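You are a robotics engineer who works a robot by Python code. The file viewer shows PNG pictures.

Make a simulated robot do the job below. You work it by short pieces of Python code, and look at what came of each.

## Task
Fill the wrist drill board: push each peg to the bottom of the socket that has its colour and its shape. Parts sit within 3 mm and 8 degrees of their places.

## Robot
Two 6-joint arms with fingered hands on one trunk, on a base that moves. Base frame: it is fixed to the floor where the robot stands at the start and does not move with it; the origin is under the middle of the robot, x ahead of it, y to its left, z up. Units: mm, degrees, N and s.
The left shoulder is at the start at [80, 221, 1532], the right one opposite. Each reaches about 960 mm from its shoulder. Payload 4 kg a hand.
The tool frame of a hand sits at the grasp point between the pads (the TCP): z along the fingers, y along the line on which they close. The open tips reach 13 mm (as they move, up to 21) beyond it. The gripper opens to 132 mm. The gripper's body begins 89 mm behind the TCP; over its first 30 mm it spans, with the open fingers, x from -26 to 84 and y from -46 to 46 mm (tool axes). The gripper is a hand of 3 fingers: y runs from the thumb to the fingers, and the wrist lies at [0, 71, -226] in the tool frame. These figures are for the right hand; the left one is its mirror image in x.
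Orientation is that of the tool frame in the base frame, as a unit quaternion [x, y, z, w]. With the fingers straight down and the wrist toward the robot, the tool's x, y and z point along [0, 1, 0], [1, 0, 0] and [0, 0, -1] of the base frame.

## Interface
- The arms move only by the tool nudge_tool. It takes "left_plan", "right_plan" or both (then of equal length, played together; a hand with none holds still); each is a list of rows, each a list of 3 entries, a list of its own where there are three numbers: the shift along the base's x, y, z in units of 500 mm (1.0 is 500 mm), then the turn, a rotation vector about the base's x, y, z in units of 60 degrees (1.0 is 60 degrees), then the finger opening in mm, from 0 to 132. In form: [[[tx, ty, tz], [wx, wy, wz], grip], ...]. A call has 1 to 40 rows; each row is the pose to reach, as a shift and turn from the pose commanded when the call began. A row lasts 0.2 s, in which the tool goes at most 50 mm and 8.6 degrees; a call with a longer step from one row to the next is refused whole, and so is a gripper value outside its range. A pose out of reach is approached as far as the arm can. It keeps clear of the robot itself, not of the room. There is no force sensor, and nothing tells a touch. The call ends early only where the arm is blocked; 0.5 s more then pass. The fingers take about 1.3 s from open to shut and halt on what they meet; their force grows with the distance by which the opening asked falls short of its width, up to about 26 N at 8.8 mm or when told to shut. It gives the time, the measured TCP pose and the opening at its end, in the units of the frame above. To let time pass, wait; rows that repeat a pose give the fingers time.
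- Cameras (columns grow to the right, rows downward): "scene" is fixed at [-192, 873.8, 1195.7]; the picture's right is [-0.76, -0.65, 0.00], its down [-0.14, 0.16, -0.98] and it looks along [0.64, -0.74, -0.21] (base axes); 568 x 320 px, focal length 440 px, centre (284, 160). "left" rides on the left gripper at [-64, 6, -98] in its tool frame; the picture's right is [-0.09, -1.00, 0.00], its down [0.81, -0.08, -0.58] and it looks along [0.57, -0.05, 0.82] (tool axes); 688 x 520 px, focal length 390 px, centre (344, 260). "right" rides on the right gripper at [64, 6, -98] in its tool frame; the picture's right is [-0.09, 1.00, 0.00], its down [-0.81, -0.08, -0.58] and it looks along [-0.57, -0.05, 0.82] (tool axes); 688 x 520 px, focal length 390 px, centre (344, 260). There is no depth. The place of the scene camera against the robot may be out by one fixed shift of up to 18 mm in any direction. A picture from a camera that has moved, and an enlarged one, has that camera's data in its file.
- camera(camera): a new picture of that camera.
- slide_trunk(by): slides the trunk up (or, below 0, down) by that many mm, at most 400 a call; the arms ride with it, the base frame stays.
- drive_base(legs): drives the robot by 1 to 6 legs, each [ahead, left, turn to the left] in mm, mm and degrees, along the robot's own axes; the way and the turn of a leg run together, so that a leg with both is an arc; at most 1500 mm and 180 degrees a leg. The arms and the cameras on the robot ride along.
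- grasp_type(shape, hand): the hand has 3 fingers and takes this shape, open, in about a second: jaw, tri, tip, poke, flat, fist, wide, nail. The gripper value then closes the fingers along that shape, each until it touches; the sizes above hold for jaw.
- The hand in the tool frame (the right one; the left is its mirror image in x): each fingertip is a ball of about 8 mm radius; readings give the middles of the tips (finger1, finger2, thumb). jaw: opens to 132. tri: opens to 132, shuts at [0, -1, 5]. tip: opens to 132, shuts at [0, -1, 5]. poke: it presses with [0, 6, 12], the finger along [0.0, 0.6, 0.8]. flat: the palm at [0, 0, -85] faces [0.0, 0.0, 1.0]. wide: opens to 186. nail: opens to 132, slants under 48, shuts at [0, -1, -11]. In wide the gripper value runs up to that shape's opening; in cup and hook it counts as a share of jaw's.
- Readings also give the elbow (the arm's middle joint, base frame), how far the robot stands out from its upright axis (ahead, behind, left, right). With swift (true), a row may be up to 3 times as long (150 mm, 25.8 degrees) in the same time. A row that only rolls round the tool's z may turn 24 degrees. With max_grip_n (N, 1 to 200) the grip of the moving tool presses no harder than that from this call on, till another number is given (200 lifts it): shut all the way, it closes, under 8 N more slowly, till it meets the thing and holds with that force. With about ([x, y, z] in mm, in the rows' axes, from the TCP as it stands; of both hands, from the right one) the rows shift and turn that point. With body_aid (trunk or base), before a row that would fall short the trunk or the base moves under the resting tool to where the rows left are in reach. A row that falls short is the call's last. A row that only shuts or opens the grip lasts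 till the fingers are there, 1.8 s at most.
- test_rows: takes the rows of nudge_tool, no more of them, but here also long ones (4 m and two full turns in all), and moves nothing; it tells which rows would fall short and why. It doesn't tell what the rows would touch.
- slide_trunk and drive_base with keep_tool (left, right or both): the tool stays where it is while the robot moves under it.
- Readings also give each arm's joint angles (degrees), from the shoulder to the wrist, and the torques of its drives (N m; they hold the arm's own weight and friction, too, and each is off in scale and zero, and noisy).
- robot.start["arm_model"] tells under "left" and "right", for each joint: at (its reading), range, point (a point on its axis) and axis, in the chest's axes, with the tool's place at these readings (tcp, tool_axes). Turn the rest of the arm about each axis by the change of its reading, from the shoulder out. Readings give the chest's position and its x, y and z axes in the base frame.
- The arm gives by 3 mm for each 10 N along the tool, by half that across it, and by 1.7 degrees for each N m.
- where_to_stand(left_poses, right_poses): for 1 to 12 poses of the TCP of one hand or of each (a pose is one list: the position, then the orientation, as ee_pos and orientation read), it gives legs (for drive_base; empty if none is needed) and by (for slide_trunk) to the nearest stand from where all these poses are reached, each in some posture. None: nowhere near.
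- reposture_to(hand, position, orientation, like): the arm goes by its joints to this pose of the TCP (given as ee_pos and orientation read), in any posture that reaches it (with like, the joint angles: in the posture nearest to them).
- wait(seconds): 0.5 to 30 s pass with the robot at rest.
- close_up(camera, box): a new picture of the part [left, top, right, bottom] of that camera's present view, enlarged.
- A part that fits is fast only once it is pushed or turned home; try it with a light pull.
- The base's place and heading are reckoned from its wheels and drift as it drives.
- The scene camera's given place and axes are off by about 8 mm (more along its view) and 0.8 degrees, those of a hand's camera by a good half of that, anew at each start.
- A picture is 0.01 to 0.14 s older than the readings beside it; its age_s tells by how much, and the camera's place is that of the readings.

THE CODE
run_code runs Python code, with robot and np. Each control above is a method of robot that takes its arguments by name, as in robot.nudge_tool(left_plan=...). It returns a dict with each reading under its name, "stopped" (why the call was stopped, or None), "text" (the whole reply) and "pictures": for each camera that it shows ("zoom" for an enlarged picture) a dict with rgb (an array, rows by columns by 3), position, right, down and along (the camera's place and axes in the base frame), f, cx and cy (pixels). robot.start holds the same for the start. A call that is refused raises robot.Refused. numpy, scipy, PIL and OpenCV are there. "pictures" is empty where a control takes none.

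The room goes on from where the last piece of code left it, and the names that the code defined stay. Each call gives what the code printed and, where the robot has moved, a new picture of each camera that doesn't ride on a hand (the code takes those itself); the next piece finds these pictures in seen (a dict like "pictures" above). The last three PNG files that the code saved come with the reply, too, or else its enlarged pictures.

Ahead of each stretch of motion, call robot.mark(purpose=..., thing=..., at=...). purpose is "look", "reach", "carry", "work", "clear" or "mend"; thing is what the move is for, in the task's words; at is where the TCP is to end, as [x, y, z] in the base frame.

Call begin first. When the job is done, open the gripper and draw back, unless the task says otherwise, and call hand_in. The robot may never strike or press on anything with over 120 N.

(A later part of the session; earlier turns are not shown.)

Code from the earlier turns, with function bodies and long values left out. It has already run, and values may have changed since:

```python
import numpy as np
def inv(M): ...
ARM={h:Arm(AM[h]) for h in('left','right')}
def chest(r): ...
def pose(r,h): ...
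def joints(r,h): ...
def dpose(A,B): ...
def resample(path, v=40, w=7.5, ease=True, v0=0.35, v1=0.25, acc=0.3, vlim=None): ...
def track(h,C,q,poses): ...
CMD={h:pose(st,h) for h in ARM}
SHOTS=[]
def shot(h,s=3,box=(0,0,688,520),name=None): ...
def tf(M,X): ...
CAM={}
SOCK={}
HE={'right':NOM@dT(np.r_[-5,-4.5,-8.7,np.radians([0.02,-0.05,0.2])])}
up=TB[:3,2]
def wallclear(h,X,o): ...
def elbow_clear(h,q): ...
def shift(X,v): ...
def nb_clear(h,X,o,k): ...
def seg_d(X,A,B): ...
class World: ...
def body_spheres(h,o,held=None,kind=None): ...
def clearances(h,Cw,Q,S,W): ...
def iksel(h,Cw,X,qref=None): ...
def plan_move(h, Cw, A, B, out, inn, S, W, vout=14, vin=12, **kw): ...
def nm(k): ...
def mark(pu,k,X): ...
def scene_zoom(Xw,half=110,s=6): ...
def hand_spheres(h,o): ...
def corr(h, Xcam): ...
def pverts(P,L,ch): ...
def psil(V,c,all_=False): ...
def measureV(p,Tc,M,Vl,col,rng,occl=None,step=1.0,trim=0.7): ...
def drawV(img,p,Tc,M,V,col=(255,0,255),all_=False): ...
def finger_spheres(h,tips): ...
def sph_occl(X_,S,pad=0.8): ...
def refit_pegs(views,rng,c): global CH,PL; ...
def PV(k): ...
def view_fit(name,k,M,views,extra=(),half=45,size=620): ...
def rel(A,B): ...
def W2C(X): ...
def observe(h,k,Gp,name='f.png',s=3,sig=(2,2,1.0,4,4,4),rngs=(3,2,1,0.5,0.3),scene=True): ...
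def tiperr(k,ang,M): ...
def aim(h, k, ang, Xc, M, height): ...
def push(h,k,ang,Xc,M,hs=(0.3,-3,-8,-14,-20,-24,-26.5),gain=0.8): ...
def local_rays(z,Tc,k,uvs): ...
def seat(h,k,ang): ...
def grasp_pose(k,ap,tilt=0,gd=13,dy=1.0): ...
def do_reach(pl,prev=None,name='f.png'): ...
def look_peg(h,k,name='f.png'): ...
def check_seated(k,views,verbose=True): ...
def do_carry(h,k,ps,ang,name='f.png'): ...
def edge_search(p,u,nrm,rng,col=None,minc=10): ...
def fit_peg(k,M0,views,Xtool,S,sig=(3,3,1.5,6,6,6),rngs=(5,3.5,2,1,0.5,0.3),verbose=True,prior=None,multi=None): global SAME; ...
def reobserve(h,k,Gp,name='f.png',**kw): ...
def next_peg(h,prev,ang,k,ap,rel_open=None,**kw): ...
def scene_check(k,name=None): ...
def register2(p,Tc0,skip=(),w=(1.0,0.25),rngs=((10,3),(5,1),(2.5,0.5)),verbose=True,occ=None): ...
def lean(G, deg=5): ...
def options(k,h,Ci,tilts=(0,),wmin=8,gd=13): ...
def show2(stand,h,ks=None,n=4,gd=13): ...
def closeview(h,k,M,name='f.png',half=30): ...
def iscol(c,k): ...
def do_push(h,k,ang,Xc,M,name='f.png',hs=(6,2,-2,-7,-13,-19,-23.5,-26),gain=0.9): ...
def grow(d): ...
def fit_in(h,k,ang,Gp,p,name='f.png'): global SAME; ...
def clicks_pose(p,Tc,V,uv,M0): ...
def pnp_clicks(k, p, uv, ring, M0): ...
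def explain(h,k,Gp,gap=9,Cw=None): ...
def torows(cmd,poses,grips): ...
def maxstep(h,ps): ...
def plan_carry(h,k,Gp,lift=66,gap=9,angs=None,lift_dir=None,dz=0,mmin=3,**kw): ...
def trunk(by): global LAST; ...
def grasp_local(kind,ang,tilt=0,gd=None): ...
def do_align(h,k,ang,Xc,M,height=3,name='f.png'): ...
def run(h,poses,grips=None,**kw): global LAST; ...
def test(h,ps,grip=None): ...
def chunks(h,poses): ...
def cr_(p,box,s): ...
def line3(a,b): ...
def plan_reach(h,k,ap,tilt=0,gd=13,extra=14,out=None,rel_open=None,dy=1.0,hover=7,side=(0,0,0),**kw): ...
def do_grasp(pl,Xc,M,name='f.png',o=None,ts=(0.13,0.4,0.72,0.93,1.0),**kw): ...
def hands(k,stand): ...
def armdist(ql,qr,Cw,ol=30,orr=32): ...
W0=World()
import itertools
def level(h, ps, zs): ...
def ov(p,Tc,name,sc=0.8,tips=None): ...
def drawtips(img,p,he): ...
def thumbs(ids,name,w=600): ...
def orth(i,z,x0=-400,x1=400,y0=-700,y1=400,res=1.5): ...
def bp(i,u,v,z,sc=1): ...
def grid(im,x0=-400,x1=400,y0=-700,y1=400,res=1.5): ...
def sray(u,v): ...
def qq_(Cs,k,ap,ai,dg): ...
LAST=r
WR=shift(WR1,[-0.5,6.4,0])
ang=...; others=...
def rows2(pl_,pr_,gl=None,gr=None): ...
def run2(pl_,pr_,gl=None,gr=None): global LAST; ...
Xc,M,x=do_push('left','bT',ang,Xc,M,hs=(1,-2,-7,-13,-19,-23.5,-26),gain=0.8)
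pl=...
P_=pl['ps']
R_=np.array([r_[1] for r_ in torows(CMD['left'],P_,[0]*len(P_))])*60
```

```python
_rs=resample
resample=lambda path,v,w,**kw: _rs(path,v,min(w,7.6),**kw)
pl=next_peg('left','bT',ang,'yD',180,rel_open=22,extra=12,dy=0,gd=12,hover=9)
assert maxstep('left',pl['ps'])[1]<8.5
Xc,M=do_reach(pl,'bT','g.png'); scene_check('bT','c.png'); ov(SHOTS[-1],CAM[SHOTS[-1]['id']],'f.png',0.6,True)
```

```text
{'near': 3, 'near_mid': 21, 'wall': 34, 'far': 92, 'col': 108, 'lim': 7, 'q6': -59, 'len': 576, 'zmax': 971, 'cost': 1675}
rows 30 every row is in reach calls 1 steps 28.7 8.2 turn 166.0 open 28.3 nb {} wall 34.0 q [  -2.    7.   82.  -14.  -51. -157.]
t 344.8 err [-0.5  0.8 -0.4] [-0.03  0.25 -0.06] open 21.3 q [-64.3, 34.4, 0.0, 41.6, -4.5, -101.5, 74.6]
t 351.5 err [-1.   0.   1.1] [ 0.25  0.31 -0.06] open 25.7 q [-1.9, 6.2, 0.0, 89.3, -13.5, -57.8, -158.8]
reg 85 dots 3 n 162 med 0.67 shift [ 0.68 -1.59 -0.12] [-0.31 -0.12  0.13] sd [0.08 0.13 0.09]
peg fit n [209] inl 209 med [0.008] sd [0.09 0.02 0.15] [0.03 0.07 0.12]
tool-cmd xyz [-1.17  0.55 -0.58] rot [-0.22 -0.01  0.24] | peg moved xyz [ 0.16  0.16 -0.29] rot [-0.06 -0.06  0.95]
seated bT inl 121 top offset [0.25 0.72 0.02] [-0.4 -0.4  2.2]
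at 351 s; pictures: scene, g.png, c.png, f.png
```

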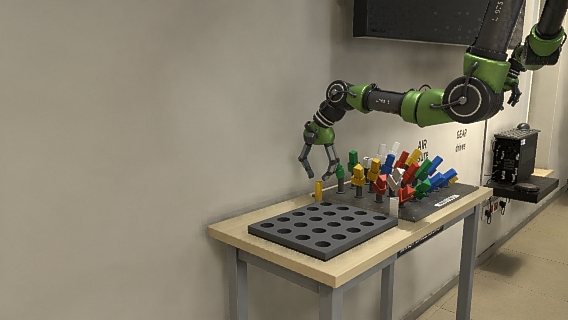

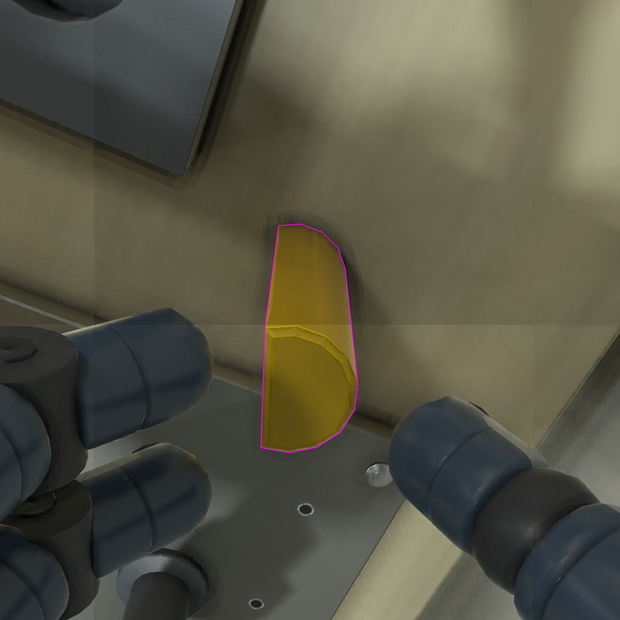

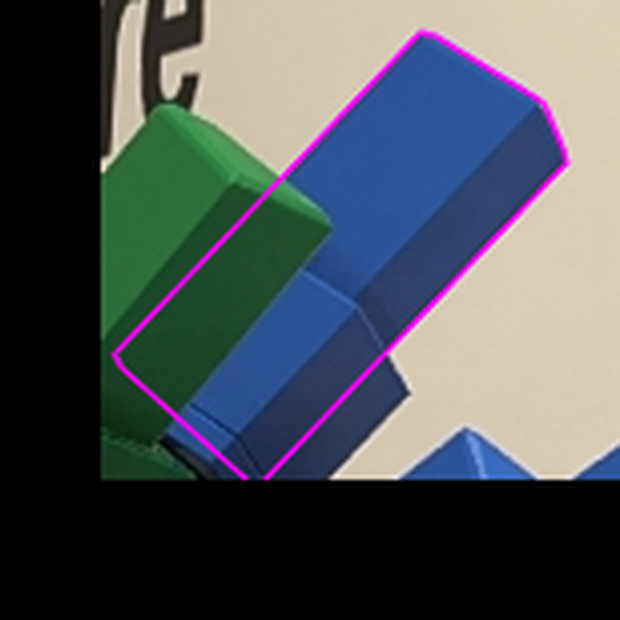

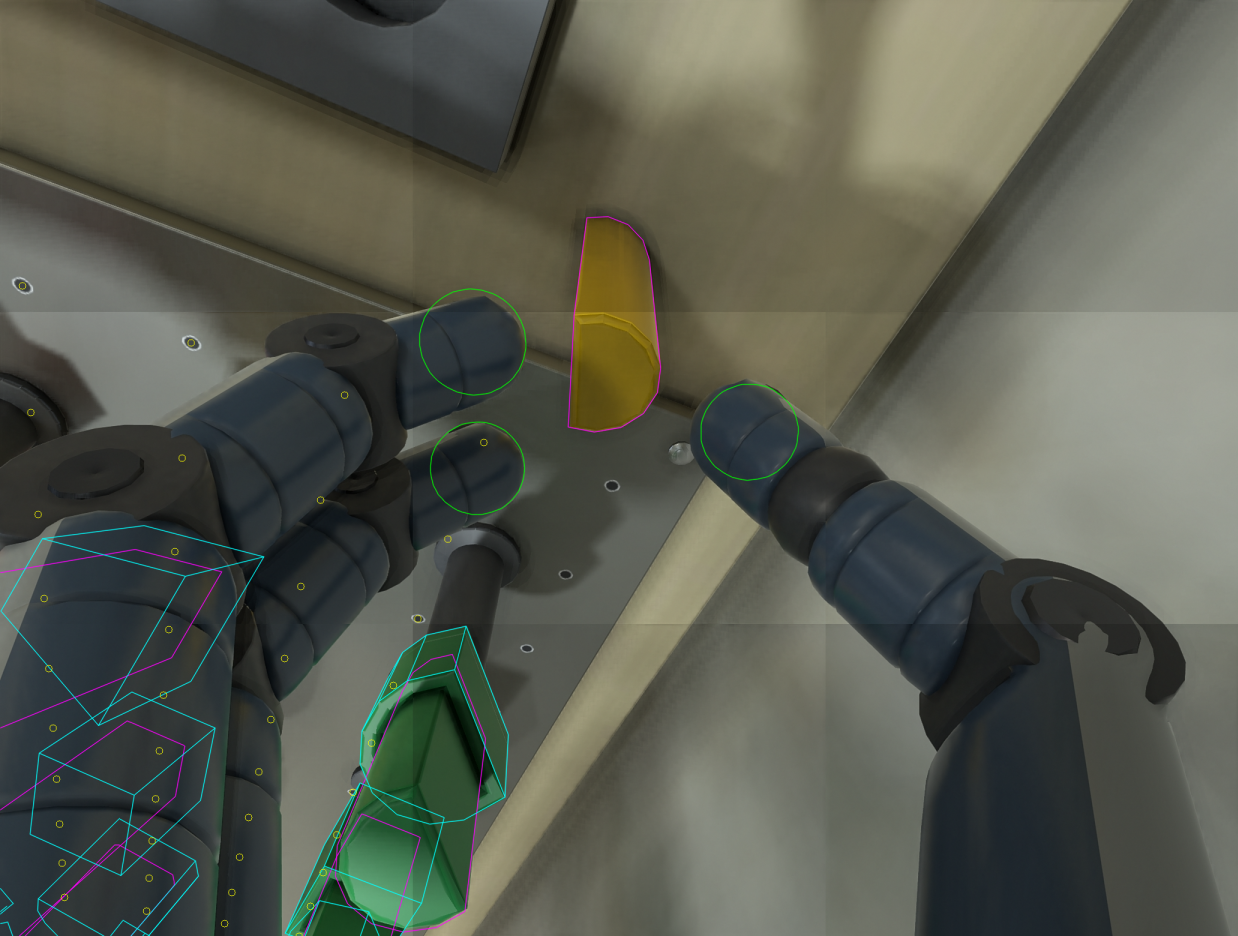

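```python
Gp=do_grasp(pl,Xc,M); print(Gp.round(2))
ps_,ang=plan_carry('left','yD',Gp,lift=62,lift_dir=(-0.1,0.05,1))
print([x[:3,3].round().tolist() for x in ps_])
Q=track('left',chest(LAST),joints(LAST,'left'),ps_); print(np.degrees(Q).round()[::3],min(elbow_clear('left',q) for q in Q),min(armdist(q,joints(LAST,'right'),WR@chest(LAST)) for q in Q),chunks('left',ps_))
```

```text
t 354.1 err [-1.   1.   0.1] [-0.19  0.25 -0.16] open 12.5 q [-2.1, 6.6, 0.0, 82.9, -15.3, -52.0, -155.2]
[[-12.5, 14.3, 4.9], [12.1, 14.6, 5.0], [0.2, -12.5, 2.7]]
reg 86 dots 2 n 26 med 0.16 shift [-0.35 -0.51  0.06] [-0.18 -0.08  0.08] sd [0.17 0.18 0.1 ]
starts [(np.int64(217), 0.0), (np.int64(217), 0.0), (np.int64(217), 0.0), (np.int64(217), 0.0), (np.int64(217), 0.0), (np.int64(217), 0.0), (np.int64(217), 0.0)]
peg fit n [150, 96] inl 217 med [0.016, 0.085] sd [0.09 0.02 0.07] [0.03 0.1  0.14]
tool-cmd xyz [-1.34  1.16  0.02] rot [-0.3   0.29  0.27] | slip xyz [-0.56 -2.07  1.78] rot [ 5.52  0.49 -2.7 ]
[[ 1.00e+00  5.00e-02  1.00e-02 -4.50e-01]
 [ 5.00e-02 -9.90e-01  1.00e-01  3.33e+00]
 [ 1.00e-02 -1.00e-01 -1.00e+00 -1.37e+01]
 [ 0.00e+00  0.00e+00  0.00e+00  1.00e+00]]
  option 0 q [ -83.   21.   51.  -67.  -74. -136.] margin 21 wall 304
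{'near': 3, 'near_mid': 22, 'wall': 42, 'far': 137, 'col': 86, 'lim': 12, 'q6': -62, 'len': 577, 'zmax': 992, 'cost': 626}
ang 0 rows 22 every row is in reach calls 1 steps 42.4 6.1 turn 76.0 near at bottom {}
[[559.0, -128.0, 857.0], [558.0, -127.0, 871.0], [556.0, -126.0, 888.0], [554.0, -125.0, 905.0], [549.0, -127.0, 925.0], [534.0, -140.0, 946.0], [512.0, -162.0, 966.0], [489.0, -194.0, 982.0], [467.0, -229.0, 990.0], [443.0, -264.0, 992.0], [419.0, -299.0, 990.0], [396.0, -334.0, 985.0], [373.0, -369.0, 979.0], [351.0, -404.0, 971.0], [328.0, -439.0, 963.0], [307.0, -474.0, 951.0], [291.0, -506.0, 937.0], [281.0, -530.0, 923.0], [275.0, -547.0, 909.0], [273.0, -558.0, 896.0], [278.0, -555.0, 888.0], [281.0, -553.0, 884.0]]
[[  -2.    7.   84.  -15.  -53. -155.]
 [  -2.    6.   93.  -14.  -61. -158.]
 [ -10.   -1.  110.  -20.  -68. -160.]
 [ -34.   -8.  119.  -35.  -71. -156.]
 [ -59.   -6.  112.  -48.  -76. -151.]
 [ -78.    5.   92.  -58.  -83. -148.]
 [ -86.   19.   63.  -63.  -81. -142.]
 [ -85.   22.   53.  -65.  -78. -138.]] 161.3170202053388 138 [(0, 22)]
at 354 s; pictures: scene, f.png
```

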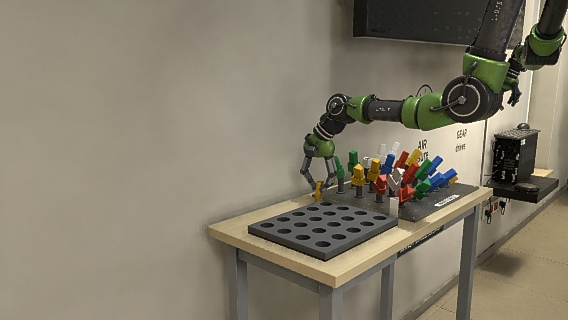

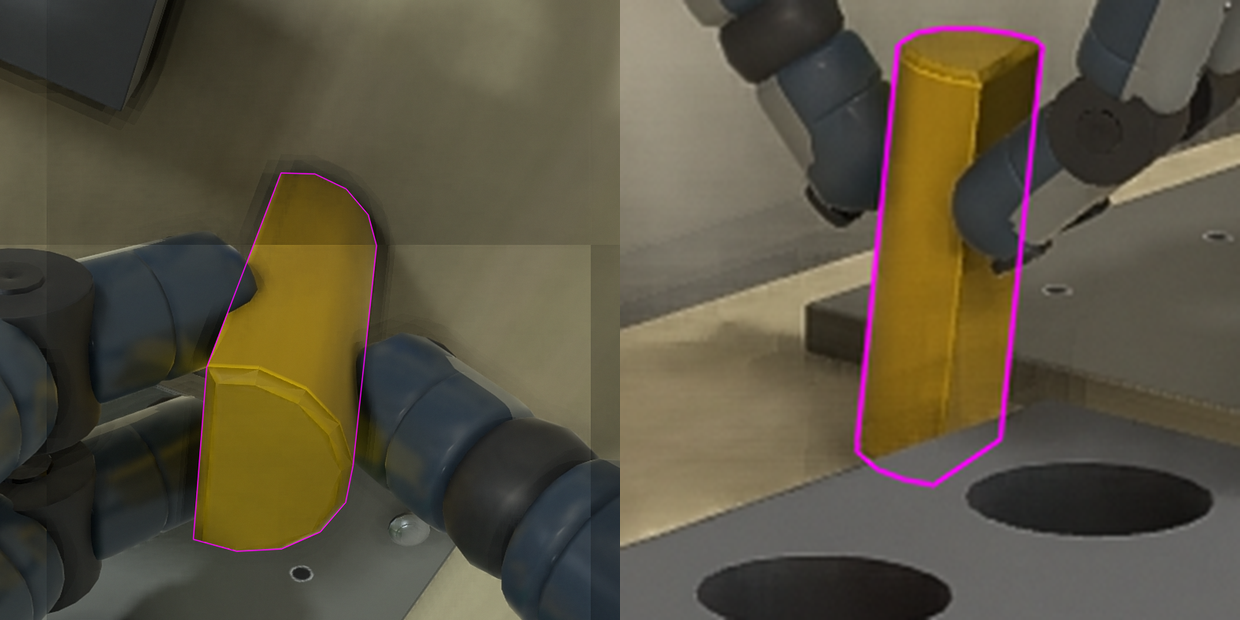

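```python
Xc,M,x=do_carry('left','yD',ps_,ang)
```

```text
t 359.1 err [-1.2 -0.9 -1.9] [-0.06  0.14  0.2 ] open 12.7 q [-85.8, 22.1, 0.0, 52.7, -65.2, -78.3, -137.7]
[[-12.5, 14.3, 4.9], [12.1, 14.6, 5.0], [0.2, -12.5, 2.7]]
reg 87 dots 13 n 238 med 0.41 shift [-0.46 -0.26 -1.46] [-0.08 -0.05  0.06] sd [0.06 0.06 0.05]
starts [(np.int64(253), 0.0), (np.int64(252), 0.0), (np.int64(252), 0.0), (np.int64(252), 0.0), (np.int64(252), 0.0), (np.int64(252), 0.0), (np.int64(252), 0.0)]
peg fit n [151, 108] inl 252 med [0.035, 0.05] sd [0.06 0.02 0.05] [0.04 0.08 0.15]
tool-cmd xyz [ 1.48  1.05 -1.08] rot [-0.2   0.2  -0.01] | slip xyz [-0.36  0.38  0.38] rot [-0.51 -0.47 -0.27]
tip in socket frame [ 1.7  -1.04 10.57] rot [-0.69 -0.68 -0.24]
at 359 s; pictures: scene, f.png
```

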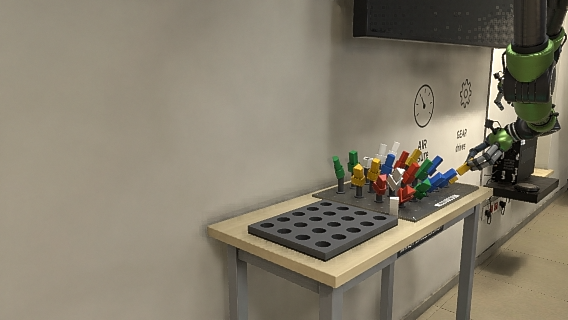

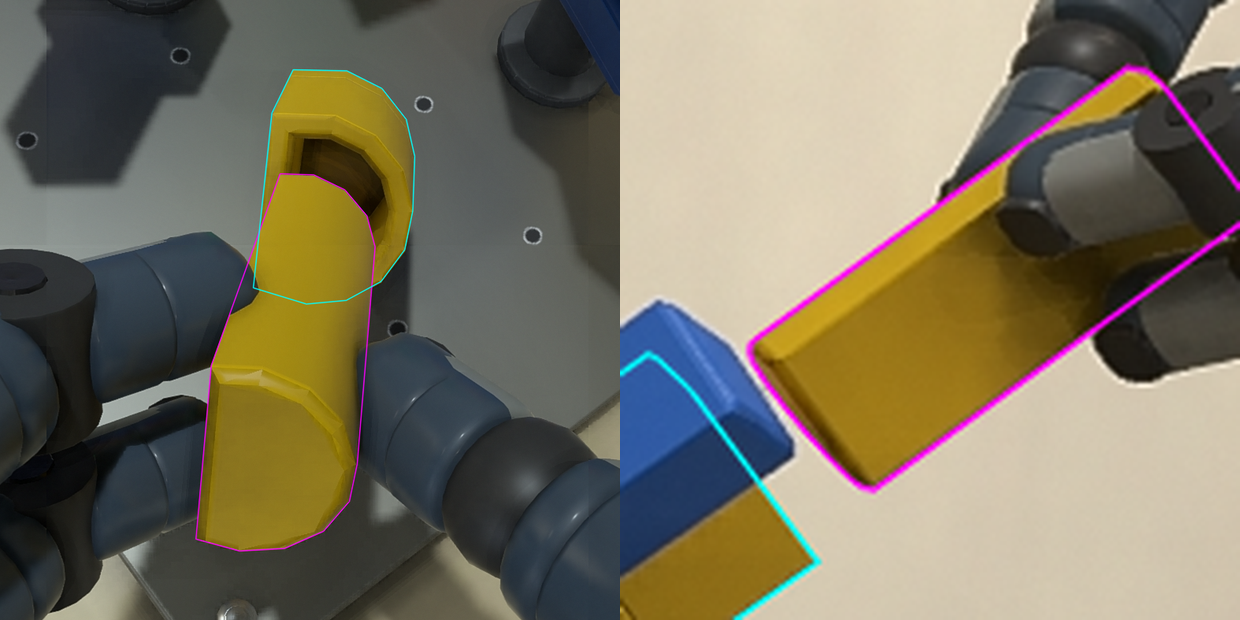

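```python
Xc,M,x=do_align('left','yD',ang,Xc,M,name='g.png')
if np.hypot(x[0],x[1])<1.4 and np.degrees(np.abs(x[3:])).max()<2:
    Xc,M,x=do_push('left','yD',ang,Xc,M,hs=(1,-2,-7,-13,-19,-23.5,-26),gain=0.7)
```

```text
t 360.3 err [-1.   0.7 -0.4] [ 0.27 -0.08  0.08] open 12.8 q [-85.5, 21.6, 0.0, 52.1, -66.6, -77.6, -137.1]
[[-12.5, 14.3, 4.9], [12.1, 14.6, 5.0], [0.1, -13.1, 3.8]]
reg 88 dots 13 n 248 med 0.44 shift [-0.34  0.96 -0.97] [-0.14 -0.05  0.09] sd [0.06 0.06 0.05]
starts [(np.int64(224), 0.0), (np.int64(224), 0.0), (np.int64(224), 0.0), (np.int64(224), 0.0), (np.int64(224), 0.0), (np.int64(224), 0.0), (np.int64(200), 3.1)]
peg fit n [153, 93] inl 229 med [0.032, 0.055] sd [0.07 0.03 0.06] [0.04 0.09 0.18]
tool-cmd xyz [ 0.85  1.63 -1.47] rot [-0.11 -0.12  0.16] | slip xyz [-0.17  0.13  0.26] rot [-0.37 -0.47 -0.16]
tip in socket frame [-0.66 -0.67  3.68] rot [-0.3  -0.16 -0.36]
t 362.0 err [-1.2 -2.6 -0.5] [ 0.26 -0.02  0.1 ] open 12.7 q [-83.4, 21.0, 0.0, 49.7, -68.1, -74.5, -134.7]
[[-12.5, 14.3, 4.9], [12.1, 14.6, 5.0], [0.1, -13.1, 3.8]]
reg 89 dots 12 n 227 med 0.48 shift [-2.06 -0.26 -2.33] [-0.23  0.11  0.06] sd [0.05 0.06 0.05]
if it did not slip: tip in socket frame [  0.14   0.55 -23.75] rot [-0.01 -0.15 -0.  ]
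inliers/depth [(97, -23.8), (97, -23.8), (94, -23.8), (90, -24.2), (66, -23.8), (52, -22.2)]
tool-cmd xyz [ 1.11  1.13 -3.78] rot [-0.03 -0.    0.06]
tip in socket frame [ -0.15   0.29 -23.8 ] rot [-0.44  0.33  0.29]
at 362 s; pictures: scene, g.png, f.png
```

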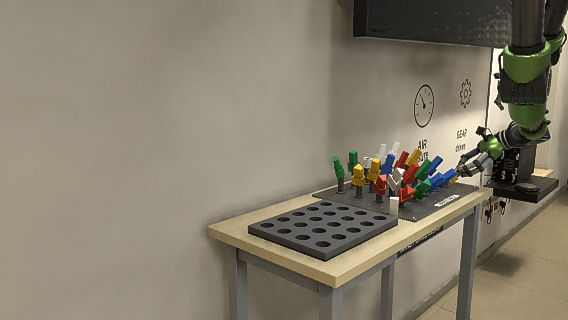

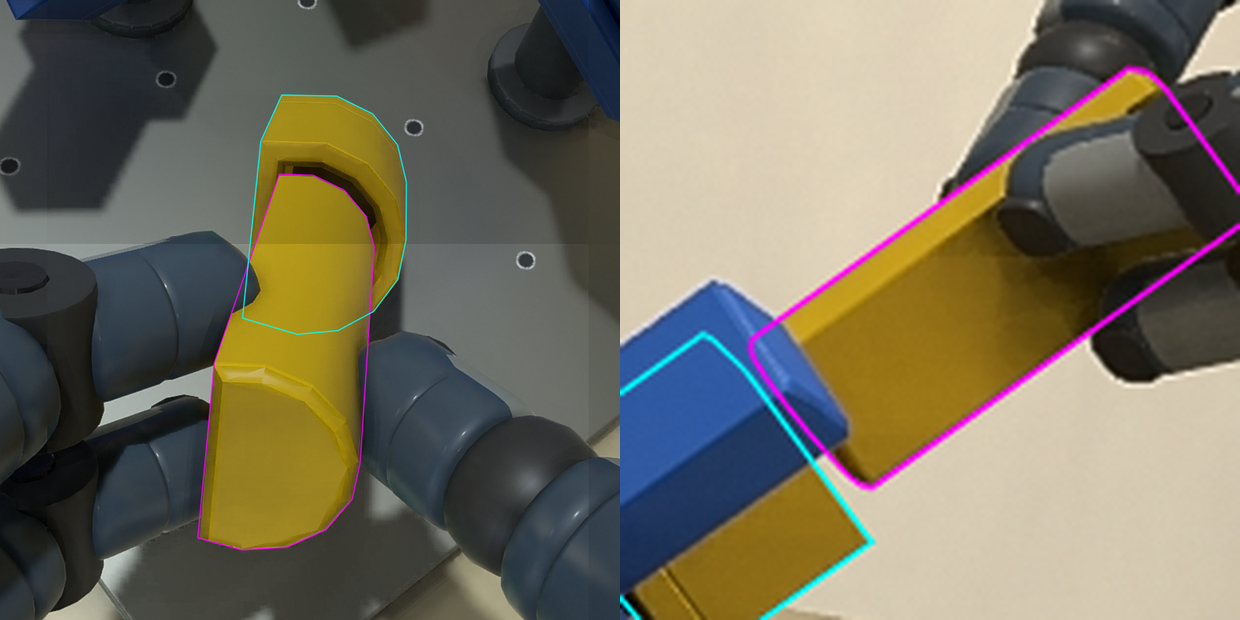

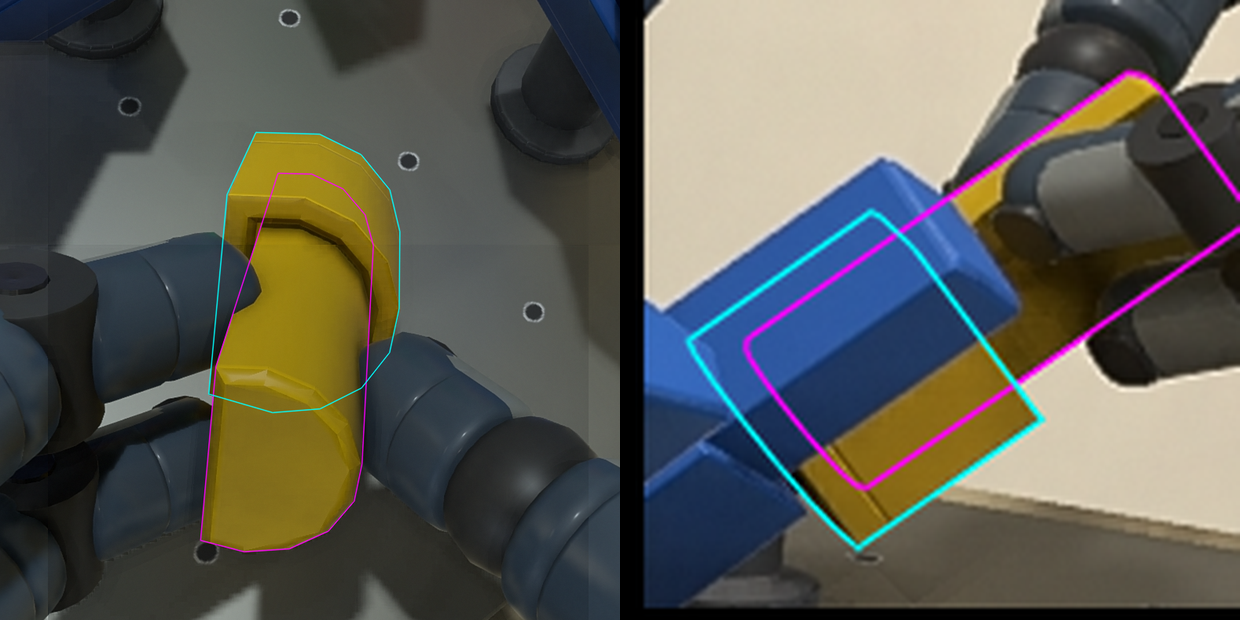

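```python
seat('left','yD',ang); Cw=WR@chest(LAST); qL=joints(LAST,'left')
X,w=grasp_pose('wP',180,0,12,0); RQ=[iksel('right',Cw,shift(X,up*s)) for s in(0,35,70)]; print([np.degrees(q).round() for q in RQ])
SL=body_spheres('left',30); res_=[]
for q0,q1,q2 in itertools.product(range(30,90,6),range(12,52,4),range(50,110,8)):
    q=np.radians([q0,q1,q2,-35,-90,-100]); X=Cw@ARM['left'].fk(q)
    if X[2,3]<950: continue
    d=min(armdist(q,a,Cw) for a in RQ)
    if d<85: continue
    c=np.array(clearances('left',Cw,q[None],SL,W0)[:4]).ravel().round()
    if c[1]<100: continue
    res_.append((np.linalg.norm(X[:3,3]-(WR@CMD['left'])[:3,3]),(q0,q1,q2),X[:3,3].round(),X[:3,2].round(2),d,c))
res_.sort(key=lambda a:a[0])
for r_ in res_[:8]: print(round(r_[0]),*r_[1:])
```

```text
[array([ -66.,   13.,   75.,  -28.,  -57., -133.]), array([ -66.,   12.,   81.,  -26.,  -63., -136.]), array([ -66.,   12.,   87.,  -25.,  -68., -139.])]
923 (54, 40, 50) [372. 386. 957.] [ 0.   -0.13 -0.99] 96 [184. 176. 224. 376.]
928 (48, 44, 50) [ 448.  377. 1000.] [ 0.03 -0.08 -1.  ] 97 [213. 113. 224. 397.]
949 (60, 36, 58) [316. 414. 962.] [ 0.05 -0.07 -1.  ] 96 [207. 239. 224. 353.]
950 (60, 40, 50) [317. 415. 957.] [ 0.02 -0.13 -0.99] 112 [205. 231. 230. 372.]
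957 (54, 40, 58) [ 392.  413. 1005.] [ 0.08 -0.02 -1.  ] 96 [237. 175. 224. 376.]
958 (54, 44, 50) [ 393.  414. 1000.] [ 0.04 -0.08 -1.  ] 112 [235. 165. 230. 394.]
962 (48, 44, 58) [ 468.  400. 1050.] [ 0.13  0.02 -0.99] 97 [266. 114. 224. 397.]
963 (48, 48, 50) [ 470.  401. 1045.] [ 0.08 -0.03 -1.  ] 114 [263. 102. 230. 413.]
at 362 s; pictures: none, as the robot has not moved
```

```python
qLp=np.radians([56,42,54,-35,-88,-125]); XP=Cw@ARM['left'].fk(qLp); print(XP[:3,3].round(),[armdist(qLp,a,Cw) for a in RQ])
Wd=World(other=[(tf(WR,a),tf(WR,b),r_) for a,b,r_ in others('left')])
path,vl,ix,info=plan_move('left',Cw,WR@CMD['left'],XP,SOCK['yD'][:3,2]*32,None,body_spheres('left',28),Wd,vout=16,marg=35)
psL,us=resample([W2C(x) for x in path],44,8,vlim=vl); print(len(psL),test('left',psL),[x[:3,3].round().tolist() for x in psL])
Q=track('left',chest(LAST),qL,psL); print(np.degrees(Q).round()[::3],min(elbow_clear('left',q) for q in Q),min(armdist(q,joints(LAST,'right'),Cw) for q in Q),nb_clear('left',WR@CMD['left'],28,'yD'))
print(clearances('left',Cw,Q,body_spheres('left',28),Wd)[0].round())
```

```text
[ 346.  408. 1006.] [150, 129, 110]
{'near': 5, 'near_mid': 44, 'wall': 173, 'far': 137, 'col': 77, 'lim': 10, 'q6': -77, 'len': 994, 'zmax': 1006, 'cost': 2002}
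28 every row is in reach calls 1 steps 42.9 7.4 turn 162.0 [[300.0, -539.0, 867.0], [292.0, -545.0, 874.0], [282.0, -553.0, 885.0], [275.0, -546.0, 905.0], [276.0, -523.0, 923.0], [279.0, -488.0, 938.0], [283.0, -448.0, 947.0], [288.0, -406.0, 952.0], [294.0, -363.0, 955.0], [300.0, -321.0, 958.0], [307.0, -279.0, 960.0], [313.0, -236.0, 963.0], [319.0, -194.0, 966.0], [323.0, -151.0, 969.0], [328.0, -109.0, 972.0], [332.0, -66.0, 974.0], [335.0, -23.0, 976.0], [337.0, 19.0, 978.0], [338.0, 62.0, 980.0], [340.0, 105.0, 982.0], [342.0, 148.0, 985.0], [344.0, 190.0, 988.0], [347.0, 233.0, 990.0], [350.0, 276.0, 992.0], [352.0, 319.0, 994.0], [352.0, 359.0, 998.0], [350.0, 387.0, 1002.0], [347.0, 402.0, 1006.0]]
[[ -83.   21.   51.  -68.  -74. -135.]
 [ -86.   21.   58.  -66.  -82. -138.]
 [ -80.   10.   81.  -65.  -98. -138.]
 [ -68.   -3.   99.  -65. -105. -135.]
 [ -47.  -12.  112.  -63. -103. -132.]
 [ -17.  -15.  118.  -58.  -96. -135.]
 [  12.   -8.  116.  -50.  -89. -141.]
 [  34.    7.  103.  -43.  -90. -143.]
 [  48.   26.   78.  -38.  -90. -135.]
 [  56.   42.   54.  -35.  -88. -125.]] 151.9707545599617 137 {}
[  0.   1.   8.  17.  32.  47.  45.  57.  46.  55.  50.  56.  61.  64.
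  78.  88. 110. 136. 138. 142. 145. 149. 154. 168. 183. 206. 226. 238.]
at 362 s; pictures: scene
```

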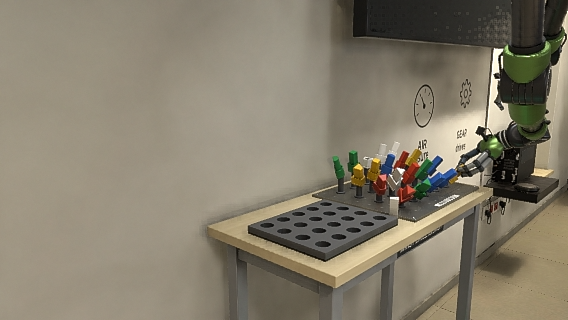

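```python
gl=[28]+list(np.interp(np.arange(len(psL)),[8,20],[28,80]))
mark('clear','yD',psL[-1]); r=run('left',[CMD['left'].copy()]+psL,gl); scene_check('yD','c.png')
CMD['right']=shift(CMD['right'],[0,1.0,0.3])
pl=plan_reach('right','wP',180,gd=12,extra=12,dy=0,hover=12,marg=28)
print([x[:3,3].round().tolist() for x in pl['ps']],np.round(pl['gr']),chunks('right',pl['ps']))
Cw=WR@chest(LAST); Q=track('right',chest(LAST),joints(LAST,'right'),pl['ps']); print(np.degrees(Q).round()[::3],min(elbow_clear('right',q) for q in Q),[armdist(joints(LAST,'left'),q,Cw) for q in Q[-8:]])
```

```text
t 370.0 err [-0.5  0.7 -0.7] [0.02 0.2  0.14] open 78.7 q [56.2, 40.9, 0.0, 56.6, -35.1, -89.1, -125.9]
seated yD inl 101 top offset [ 0.08 -0.18  0.06] [ 0.6 -0.3  2.8]
{'near': 20, 'near_mid': 30, 'wall': 172, 'far': 117, 'col': 15, 'lim': 14, 'q6': -65, 'len': 1144, 'zmax': 1019, 'cost': 5150}
rows 45 every row is in reach calls 2 steps 29.0 7.6 turn 161.0 open 31 nb {} wall 280.7 q [ -66.   12.   76.  -28.  -58. -133.]
[[372.0, -1221.0, 1016.0], [377.0, -1206.0, 1013.0], [383.0, -1185.0, 1009.0], [388.0, -1161.0, 1007.0], [392.0, -1135.0, 1005.0], [396.0, -1107.0, 1005.0], [399.0, -1079.0, 1004.0], [402.0, -1050.0, 1004.0], [405.0, -1021.0, 1003.0], [408.0, -993.0, 1002.0], [411.0, -966.0, 1000.0], [414.0, -938.0, 999.0], [417.0, -911.0, 997.0], [419.0, -884.0, 995.0], [422.0, -856.0, 994.0], [424.0, -829.0, 992.0], [426.0, -801.0, 991.0], [428.0, -774.0, 990.0], [429.0, -746.0, 989.0], [430.0, -718.0, 988.0], [430.0, -690.0, 987.0], [430.0, -661.0, 985.0], [429.0, -633.0, 984.0], [427.0, -605.0, 982.0], [424.0, -577.0, 980.0], [421.0, -549.0, 978.0], [417.0, -521.0, 976.0], [412.0, -494.0, 974.0], [406.0, -467.0, 972.0], [401.0, -441.0, 969.0], [395.0, -414.0, 967.0], [388.0, -388.0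, 965.0], [382.0, -361.0, 963.0], [375.0, -335.0, 960.0], [368.0, -308.0, 957.0], [360.0, -282.0, 954.0], [353.0, -256.0, 949.0], [345.0, -231.0, 944.0], [338.0, -206.0, 939.0], [332.0, -182.0, 933.0], [325.0, -159.0, 925.0], [319.0, -138.0, 916.0], [316.0, -125.0, 903.0], [315.0, -123.0, 892.0], [315.0, -123.0, 887.0]] [31 31 31 31 31 31 31 31 31 31 31 31 31 31 31 31 31 31 31 31 31 31 31 31
 31 31 31 31 31 31 31 31 31 31 31 31 31 31 31 31 31 31 31 31 31] [(0, 22), (22, 45)]
[[  68.   43.   53.   25.  -90.   42.]
 [  65.   31.   71.   22.  -96.   25.]
 [  63.   18.   89.   19. -100.    7.]
 [  60.    7.  101.   16. -100.  -13.]
 [  56.   -2.  110.   14.  -96.  -32.]
 [  50.   -9.  116.   11.  -91.  -50.]
 [  42.  -15.  121.    9.  -85.  -65.]
 [  30.  -20.  124.    5.  -79.  -76.]
 [  15.  -23.  126.   -0.  -74.  -84.]
 [  -2.  -23.  127.   -7.  -71.  -89.]
 [ -20.  -21.  125.  -14.  -70.  -95.]
 [ -36.  -15.  121.  -19.  -71. -103.]
 [ -49.   -7.  113.  -23.  -73. -114.]
 [ -59.    3.  101.  -25.  -71. -127.]
 [ -66.   11.   86.  -26.  -66. -138.]] 90.42888227916124 [212, 189, 166, 144, 125, 118, 122, 125]
at 370 s; pictures: scene, c.png
```

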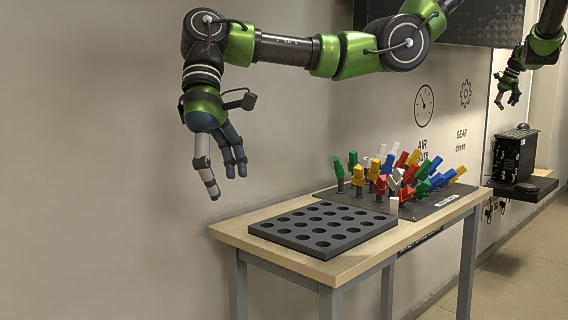

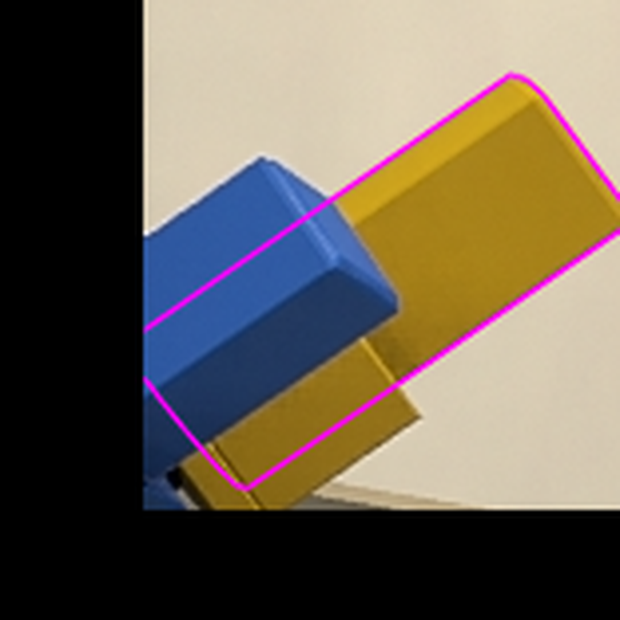

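```python
mark('reach','wP',W2C(pl['X'])); r=run('right',pl['ps'][:22],pl['gr'][:22])
pm=shot('right',3); X0=WR@pose(r,'right'); CAM[pm['id']]=register2(pm,X0@HE['right'],w=(3,0.4),occ=sph_occl(X0,finger_spheres('right',r['right_fingertips']))); ov(pm,CAM[pm['id']],'m.png',0.7)
print('tool-cmd',rel(WR@CMD['right'],CAM[pm['id']]@inv(HE['right'])))
print(test('right',pl['ps'][22:])); r=run('right',pl['ps'][22:],pl['gr'][22:])
Xc,M=look_peg('right','wP','g.png'); ov(SHOTS[-1],CAM[SHOTS[-1]['id']],'f.png',0.6,True)
```

```text
t 375.1 err [1.9 1.1 1.2] [ 0.24 -0.03 -0.09] open 31.9 q [30.4, -20.1, 0.0, 124.3, 5.2, -79.0, -76.1]
reg 90 dots 0 n 23 med 0.39 shift [-0.48 -1.21  0.63] [ 0.1  -0.09  0.09] sd [1.62 1.94 2.24]
tool-cmd xyz [-0.1   1.42  2.4 ] rot [-0.12  0.07  0.34]
every row is in reach calls 1 steps 28.4 7.6 turn 156.0
t 381.0 err [-1.1  0.9  2.1] [ 0.06  0.26 -0.08] open 31.9 q [-65.9, 11.1, 0.0, 83.8, -26.1, -63.9, -136.7]
reg 91 dots 0 n 43 med 0.32 shift [-0.66 -0.41  0.54] [ 0.07 -0.06 -0.12] sd [0.53 0.53 0.26]
peg fit n [168] inl 150 med [0.047] sd [0.09 0.02 0.14] [0.05 0.1  0.15]
tool-cmd xyz [-1.1  -0.16 -1.35] rot [-0.09 -0.1   0.01] | peg moved xyz [0.52 0.02 0.78] rot [ 0.15  0.01 -0.14]
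at 381 s; pictures: scene, m.png, g.png, f.png
```

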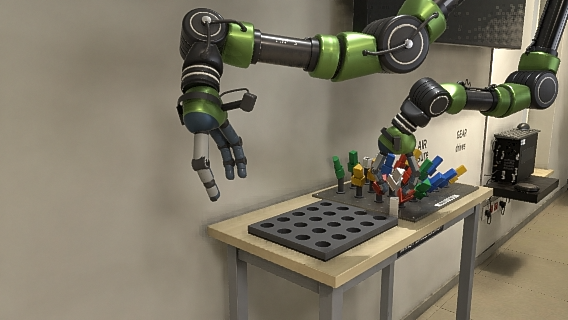

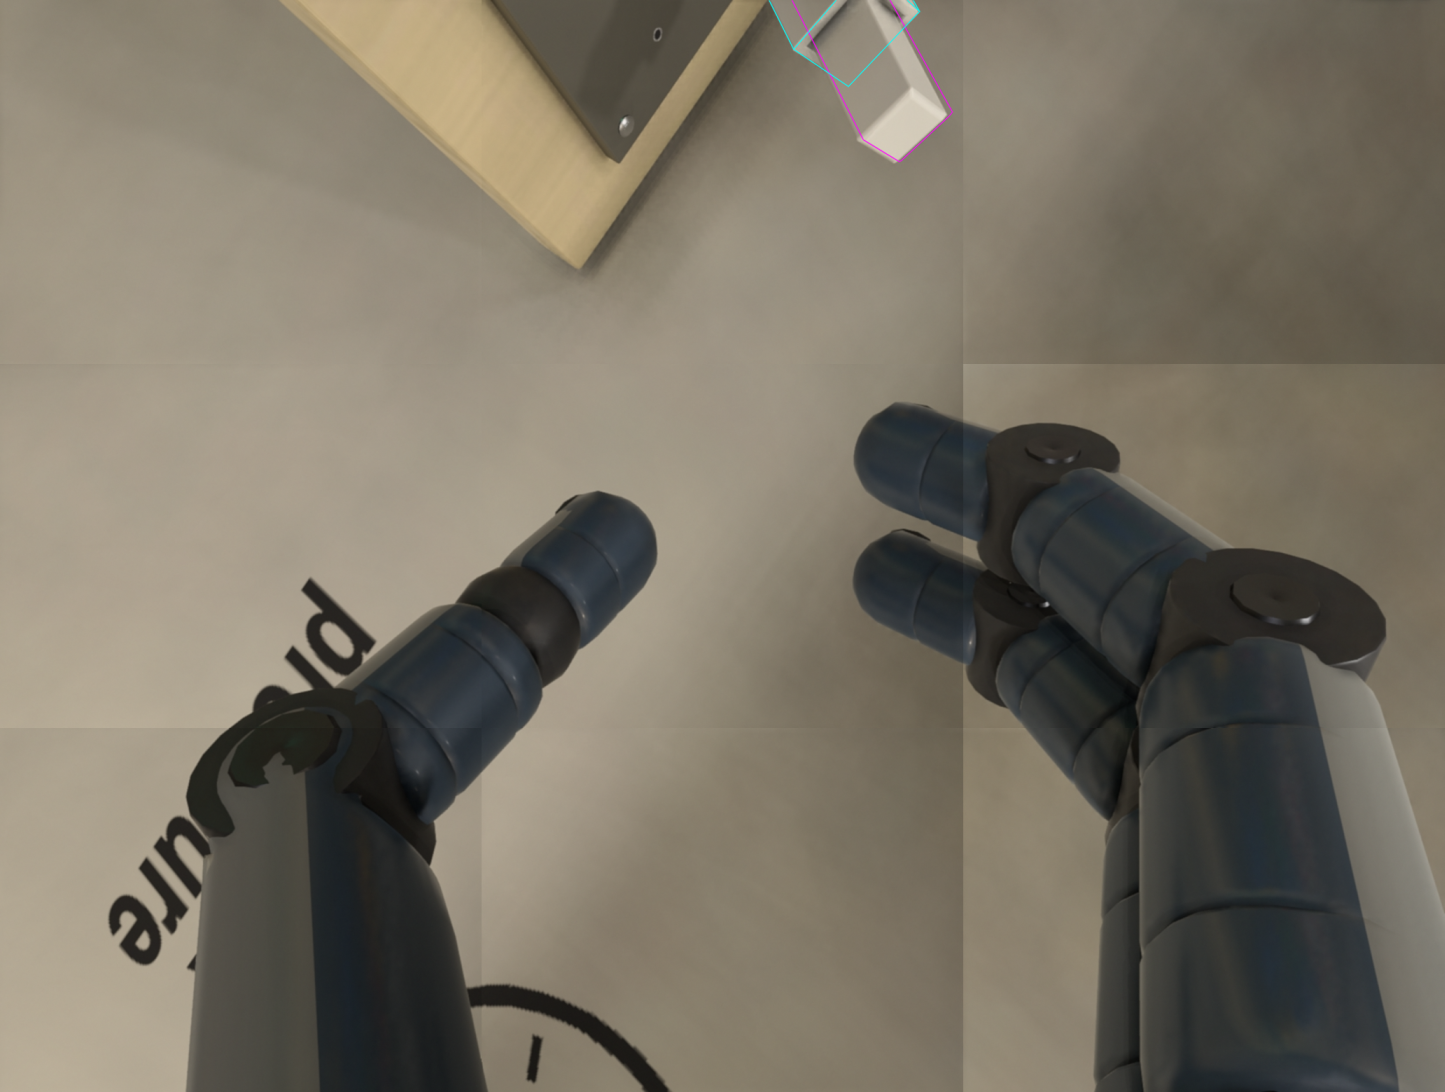

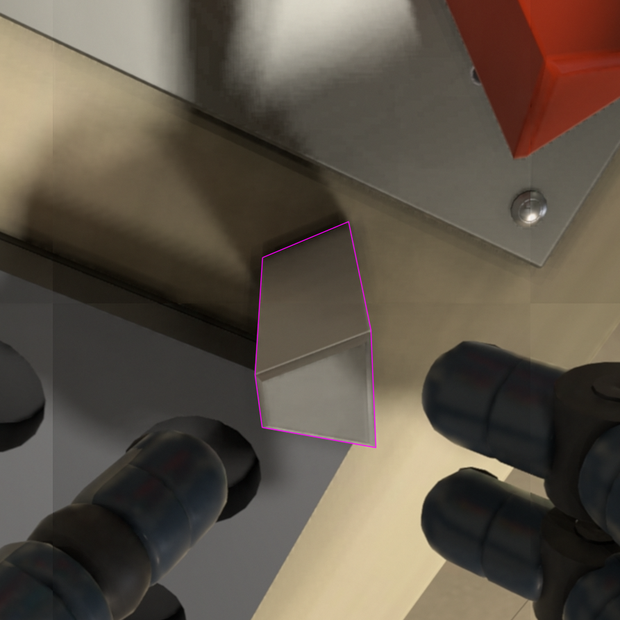

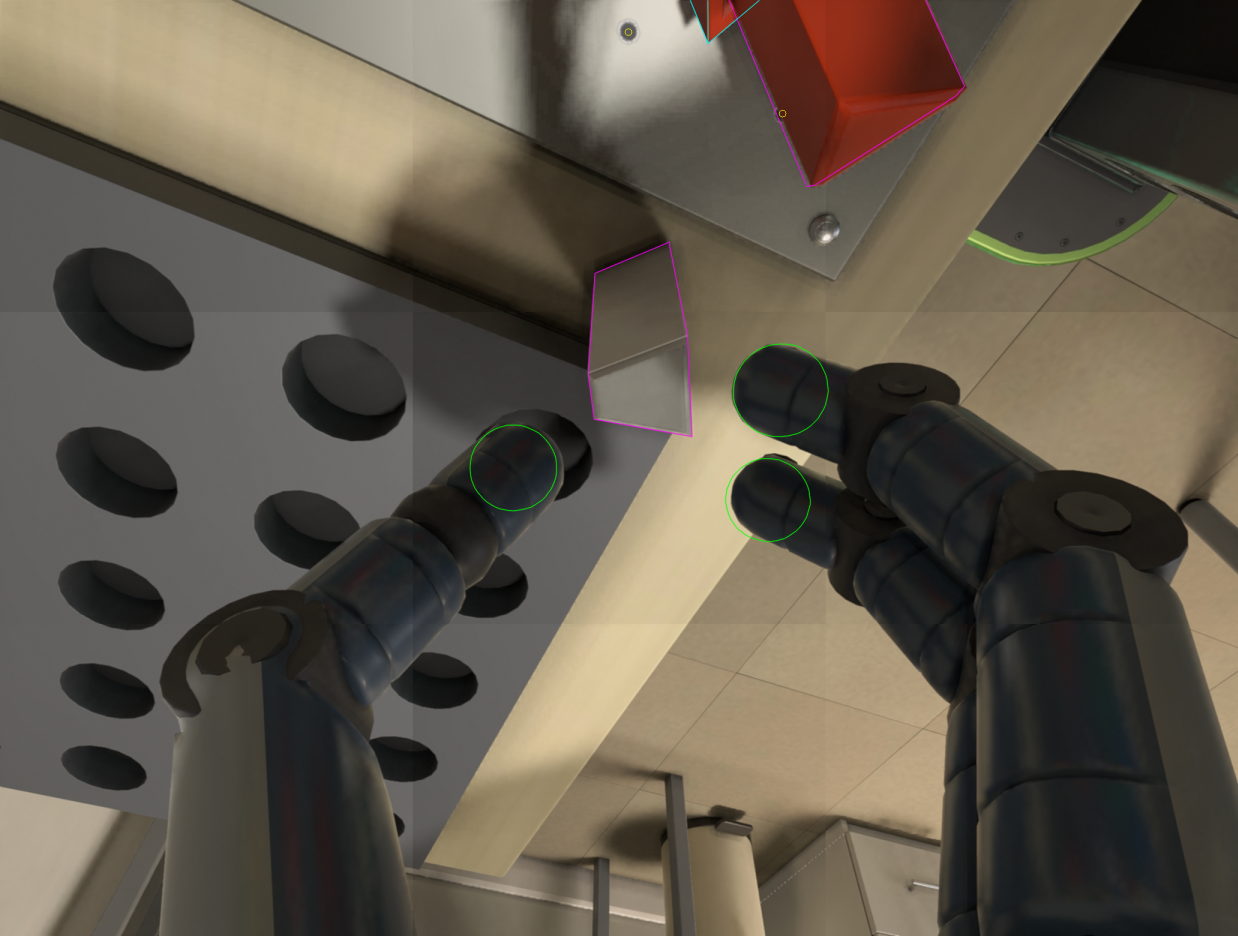

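```python
Gp=do_grasp(pl,Xc,shift(M,[0,0,-0.5])); print(Gp.round(2))
ps_,ang=plan_carry('right','wP',Gp,lift=62)
print([x[:3,3].round().tolist() for x in ps_],chunks('right',ps_))
Q=track('right',chest(LAST),joints(LAST,'right'),ps_); print(np.degrees(Q).round()[::3],min(elbow_clear('right',q) for q in Q),min(armdist(joints(LAST,'left'),q,WR@chest(LAST)) for q in Q))
```

```text
t 383.7 err [-0.2 -0.5  1.5] [0.02 0.52 0.05] open 17.6 q [-65.7, 11.4, 0.0, 77.1, -27.6, -58.2, -133.6]
[[12.3, 15.5, 5.2], [-12.4, 17.6, 5.1], [-0.9, -15.1, 3.2]]
reg 92 dots 0 n 12 med 0.12 shift [-0.55  0.57  0.4 ] [-0.09 -0.07 -0.03] sd [0.49 0.63 0.9 ]
starts [(np.int64(184), 0.0), (np.int64(164), 3.8), (np.int64(161), 3.8), (np.int64(142), 1.7), (np.int64(116), 4.9), (np.int64(114), 4.0), (np.int64(106), 0.7)]
peg fit n [89, 129] inl 180 med [0.066, 0.049] sd [0.1  0.02 0.05] [0.06 0.37 0.14]
tool-cmd xyz [-0.46 -0.36 -1.61] rot [-0.37 -0.35 -0.04] | slip xyz [-0.76 -1.45  0.49] rot [ 4.27 -1.11  0.74]
[[ 1.000e+00 -1.000e-02 -2.000e-02 -1.100e+00]
 [-1.000e-02 -1.000e+00  7.000e-02  2.290e+00]
 [-2.000e-02 -7.000e-02 -1.000e+00 -1.244e+01]
 [ 0.000e+00  0.000e+00  0.000e+00  1.000e+00]]
  option 0 q [-18.  17.  82.  33. -86. 104.] margin 23 wall 17
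{'near': 0, 'near_mid': 21, 'wall': 21, 'far': 14, 'col': 103, 'lim': 22, 'q6': -67, 'len': 365, 'zmax': 982, 'cost': 3897}
ang 0 rows 46 every row is in reach calls 2 steps 35.9 15.1 turn 134.0 near at bottom {}
[[316.0, -125.0, 857.0], [316.0, -125.0, 872.0], [316.0, -125.0, 889.0], [316.0, -125.0, 907.0], [317.0, -130.0, 921.0], [318.0, -138.0, 926.0], [320.0, -145.0, 929.0], [322.0, -152.0, 933.0], [325.0, -159.0, 936.0], [328.0, -165.0, 940.0], [331.0, -172.0, 943.0], [334.0, -179.0, 946.0], [337.0, -186.0, 949.0], [341.0, -193.0, 952.0], [345.0, -200.0, 954.0], [350.0, -207.0, 957.0], [354.0, -214.0, 959.0], [359.0, -221.0, 962.0], [364.0, -228.0, 964.0], [370.0, -235.0, 967.0], [376.0, -242.0, 969.0], [382.0, -249.0, 972.0], [388.0, -256.0, 974.0], [394.0, -263.0, 976.0], [400.0, -270.0, 977.0], [407.0, -276.0, 979.0], [413.0, -283.0, 980.0], [419.0, -289.0, 981.0], [425.0, -295.0, 982.0], [430.0, -301.0, 982.0], [434.0, -307.0, 982.0], [439.0, -313.0, 982.0], [442.0, -318.0, 982.0], [446.0, -323.0, 982.0], [450.0, -328.0, 981.0], [454.0, -333.0, 979.0], [459.0, -337.0, 977.0], [466.0, -341.0, 974.0], [474.0, -344.0, 971.0], [484.0, -348.0, 969.0], [495.0, -352.0, 966.0], [507.0, -357.0, 965.0], [520.0, -362.0, 965.0], [532.0, -367.0, 965.0], [538.0, -369.0, 958.0], [538.0, -369.0, 952.0]] [(0, 23), (23, 46)]
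[[ -65.   11.   78.  -28.  -59. -134.]
 [ -65.   11.   87.  -26.  -66. -139.]
 [ -61.    6.   96.  -23.  -71. -124.]
 [ -56.    1.  103.  -20.  -73. -107.]
 [ -51.   -3.  108.  -16.  -75.  -90.]
 [ -47.   -7.  111.  -13.  -77.  -72.]
 [ -43.  -11.  114.   -8.  -79.  -54.]
 [ -40.  -13.  115.   -3.  -81.  -35.]
 [ -38.  -13.  116.    2.  -83.  -16.]
 [ -36.  -13.  117.    7.  -85.    4.]
 [ -34.  -11.  117.   13.  -87.   24.]
 [ -32.   -8.  116.   18.  -89.   45.]
 [ -29.   -4.  113.   23.  -91.   65.]
 [ -25.    3.  106.   28.  -92.   84.]
 [ -20.   12.   95.   32.  -93.  102.]
 [ -18.   17.   87.   33.  -91.  107.]] 177.59955537769883 116
at 384 s; pictures: scene, f.png
```

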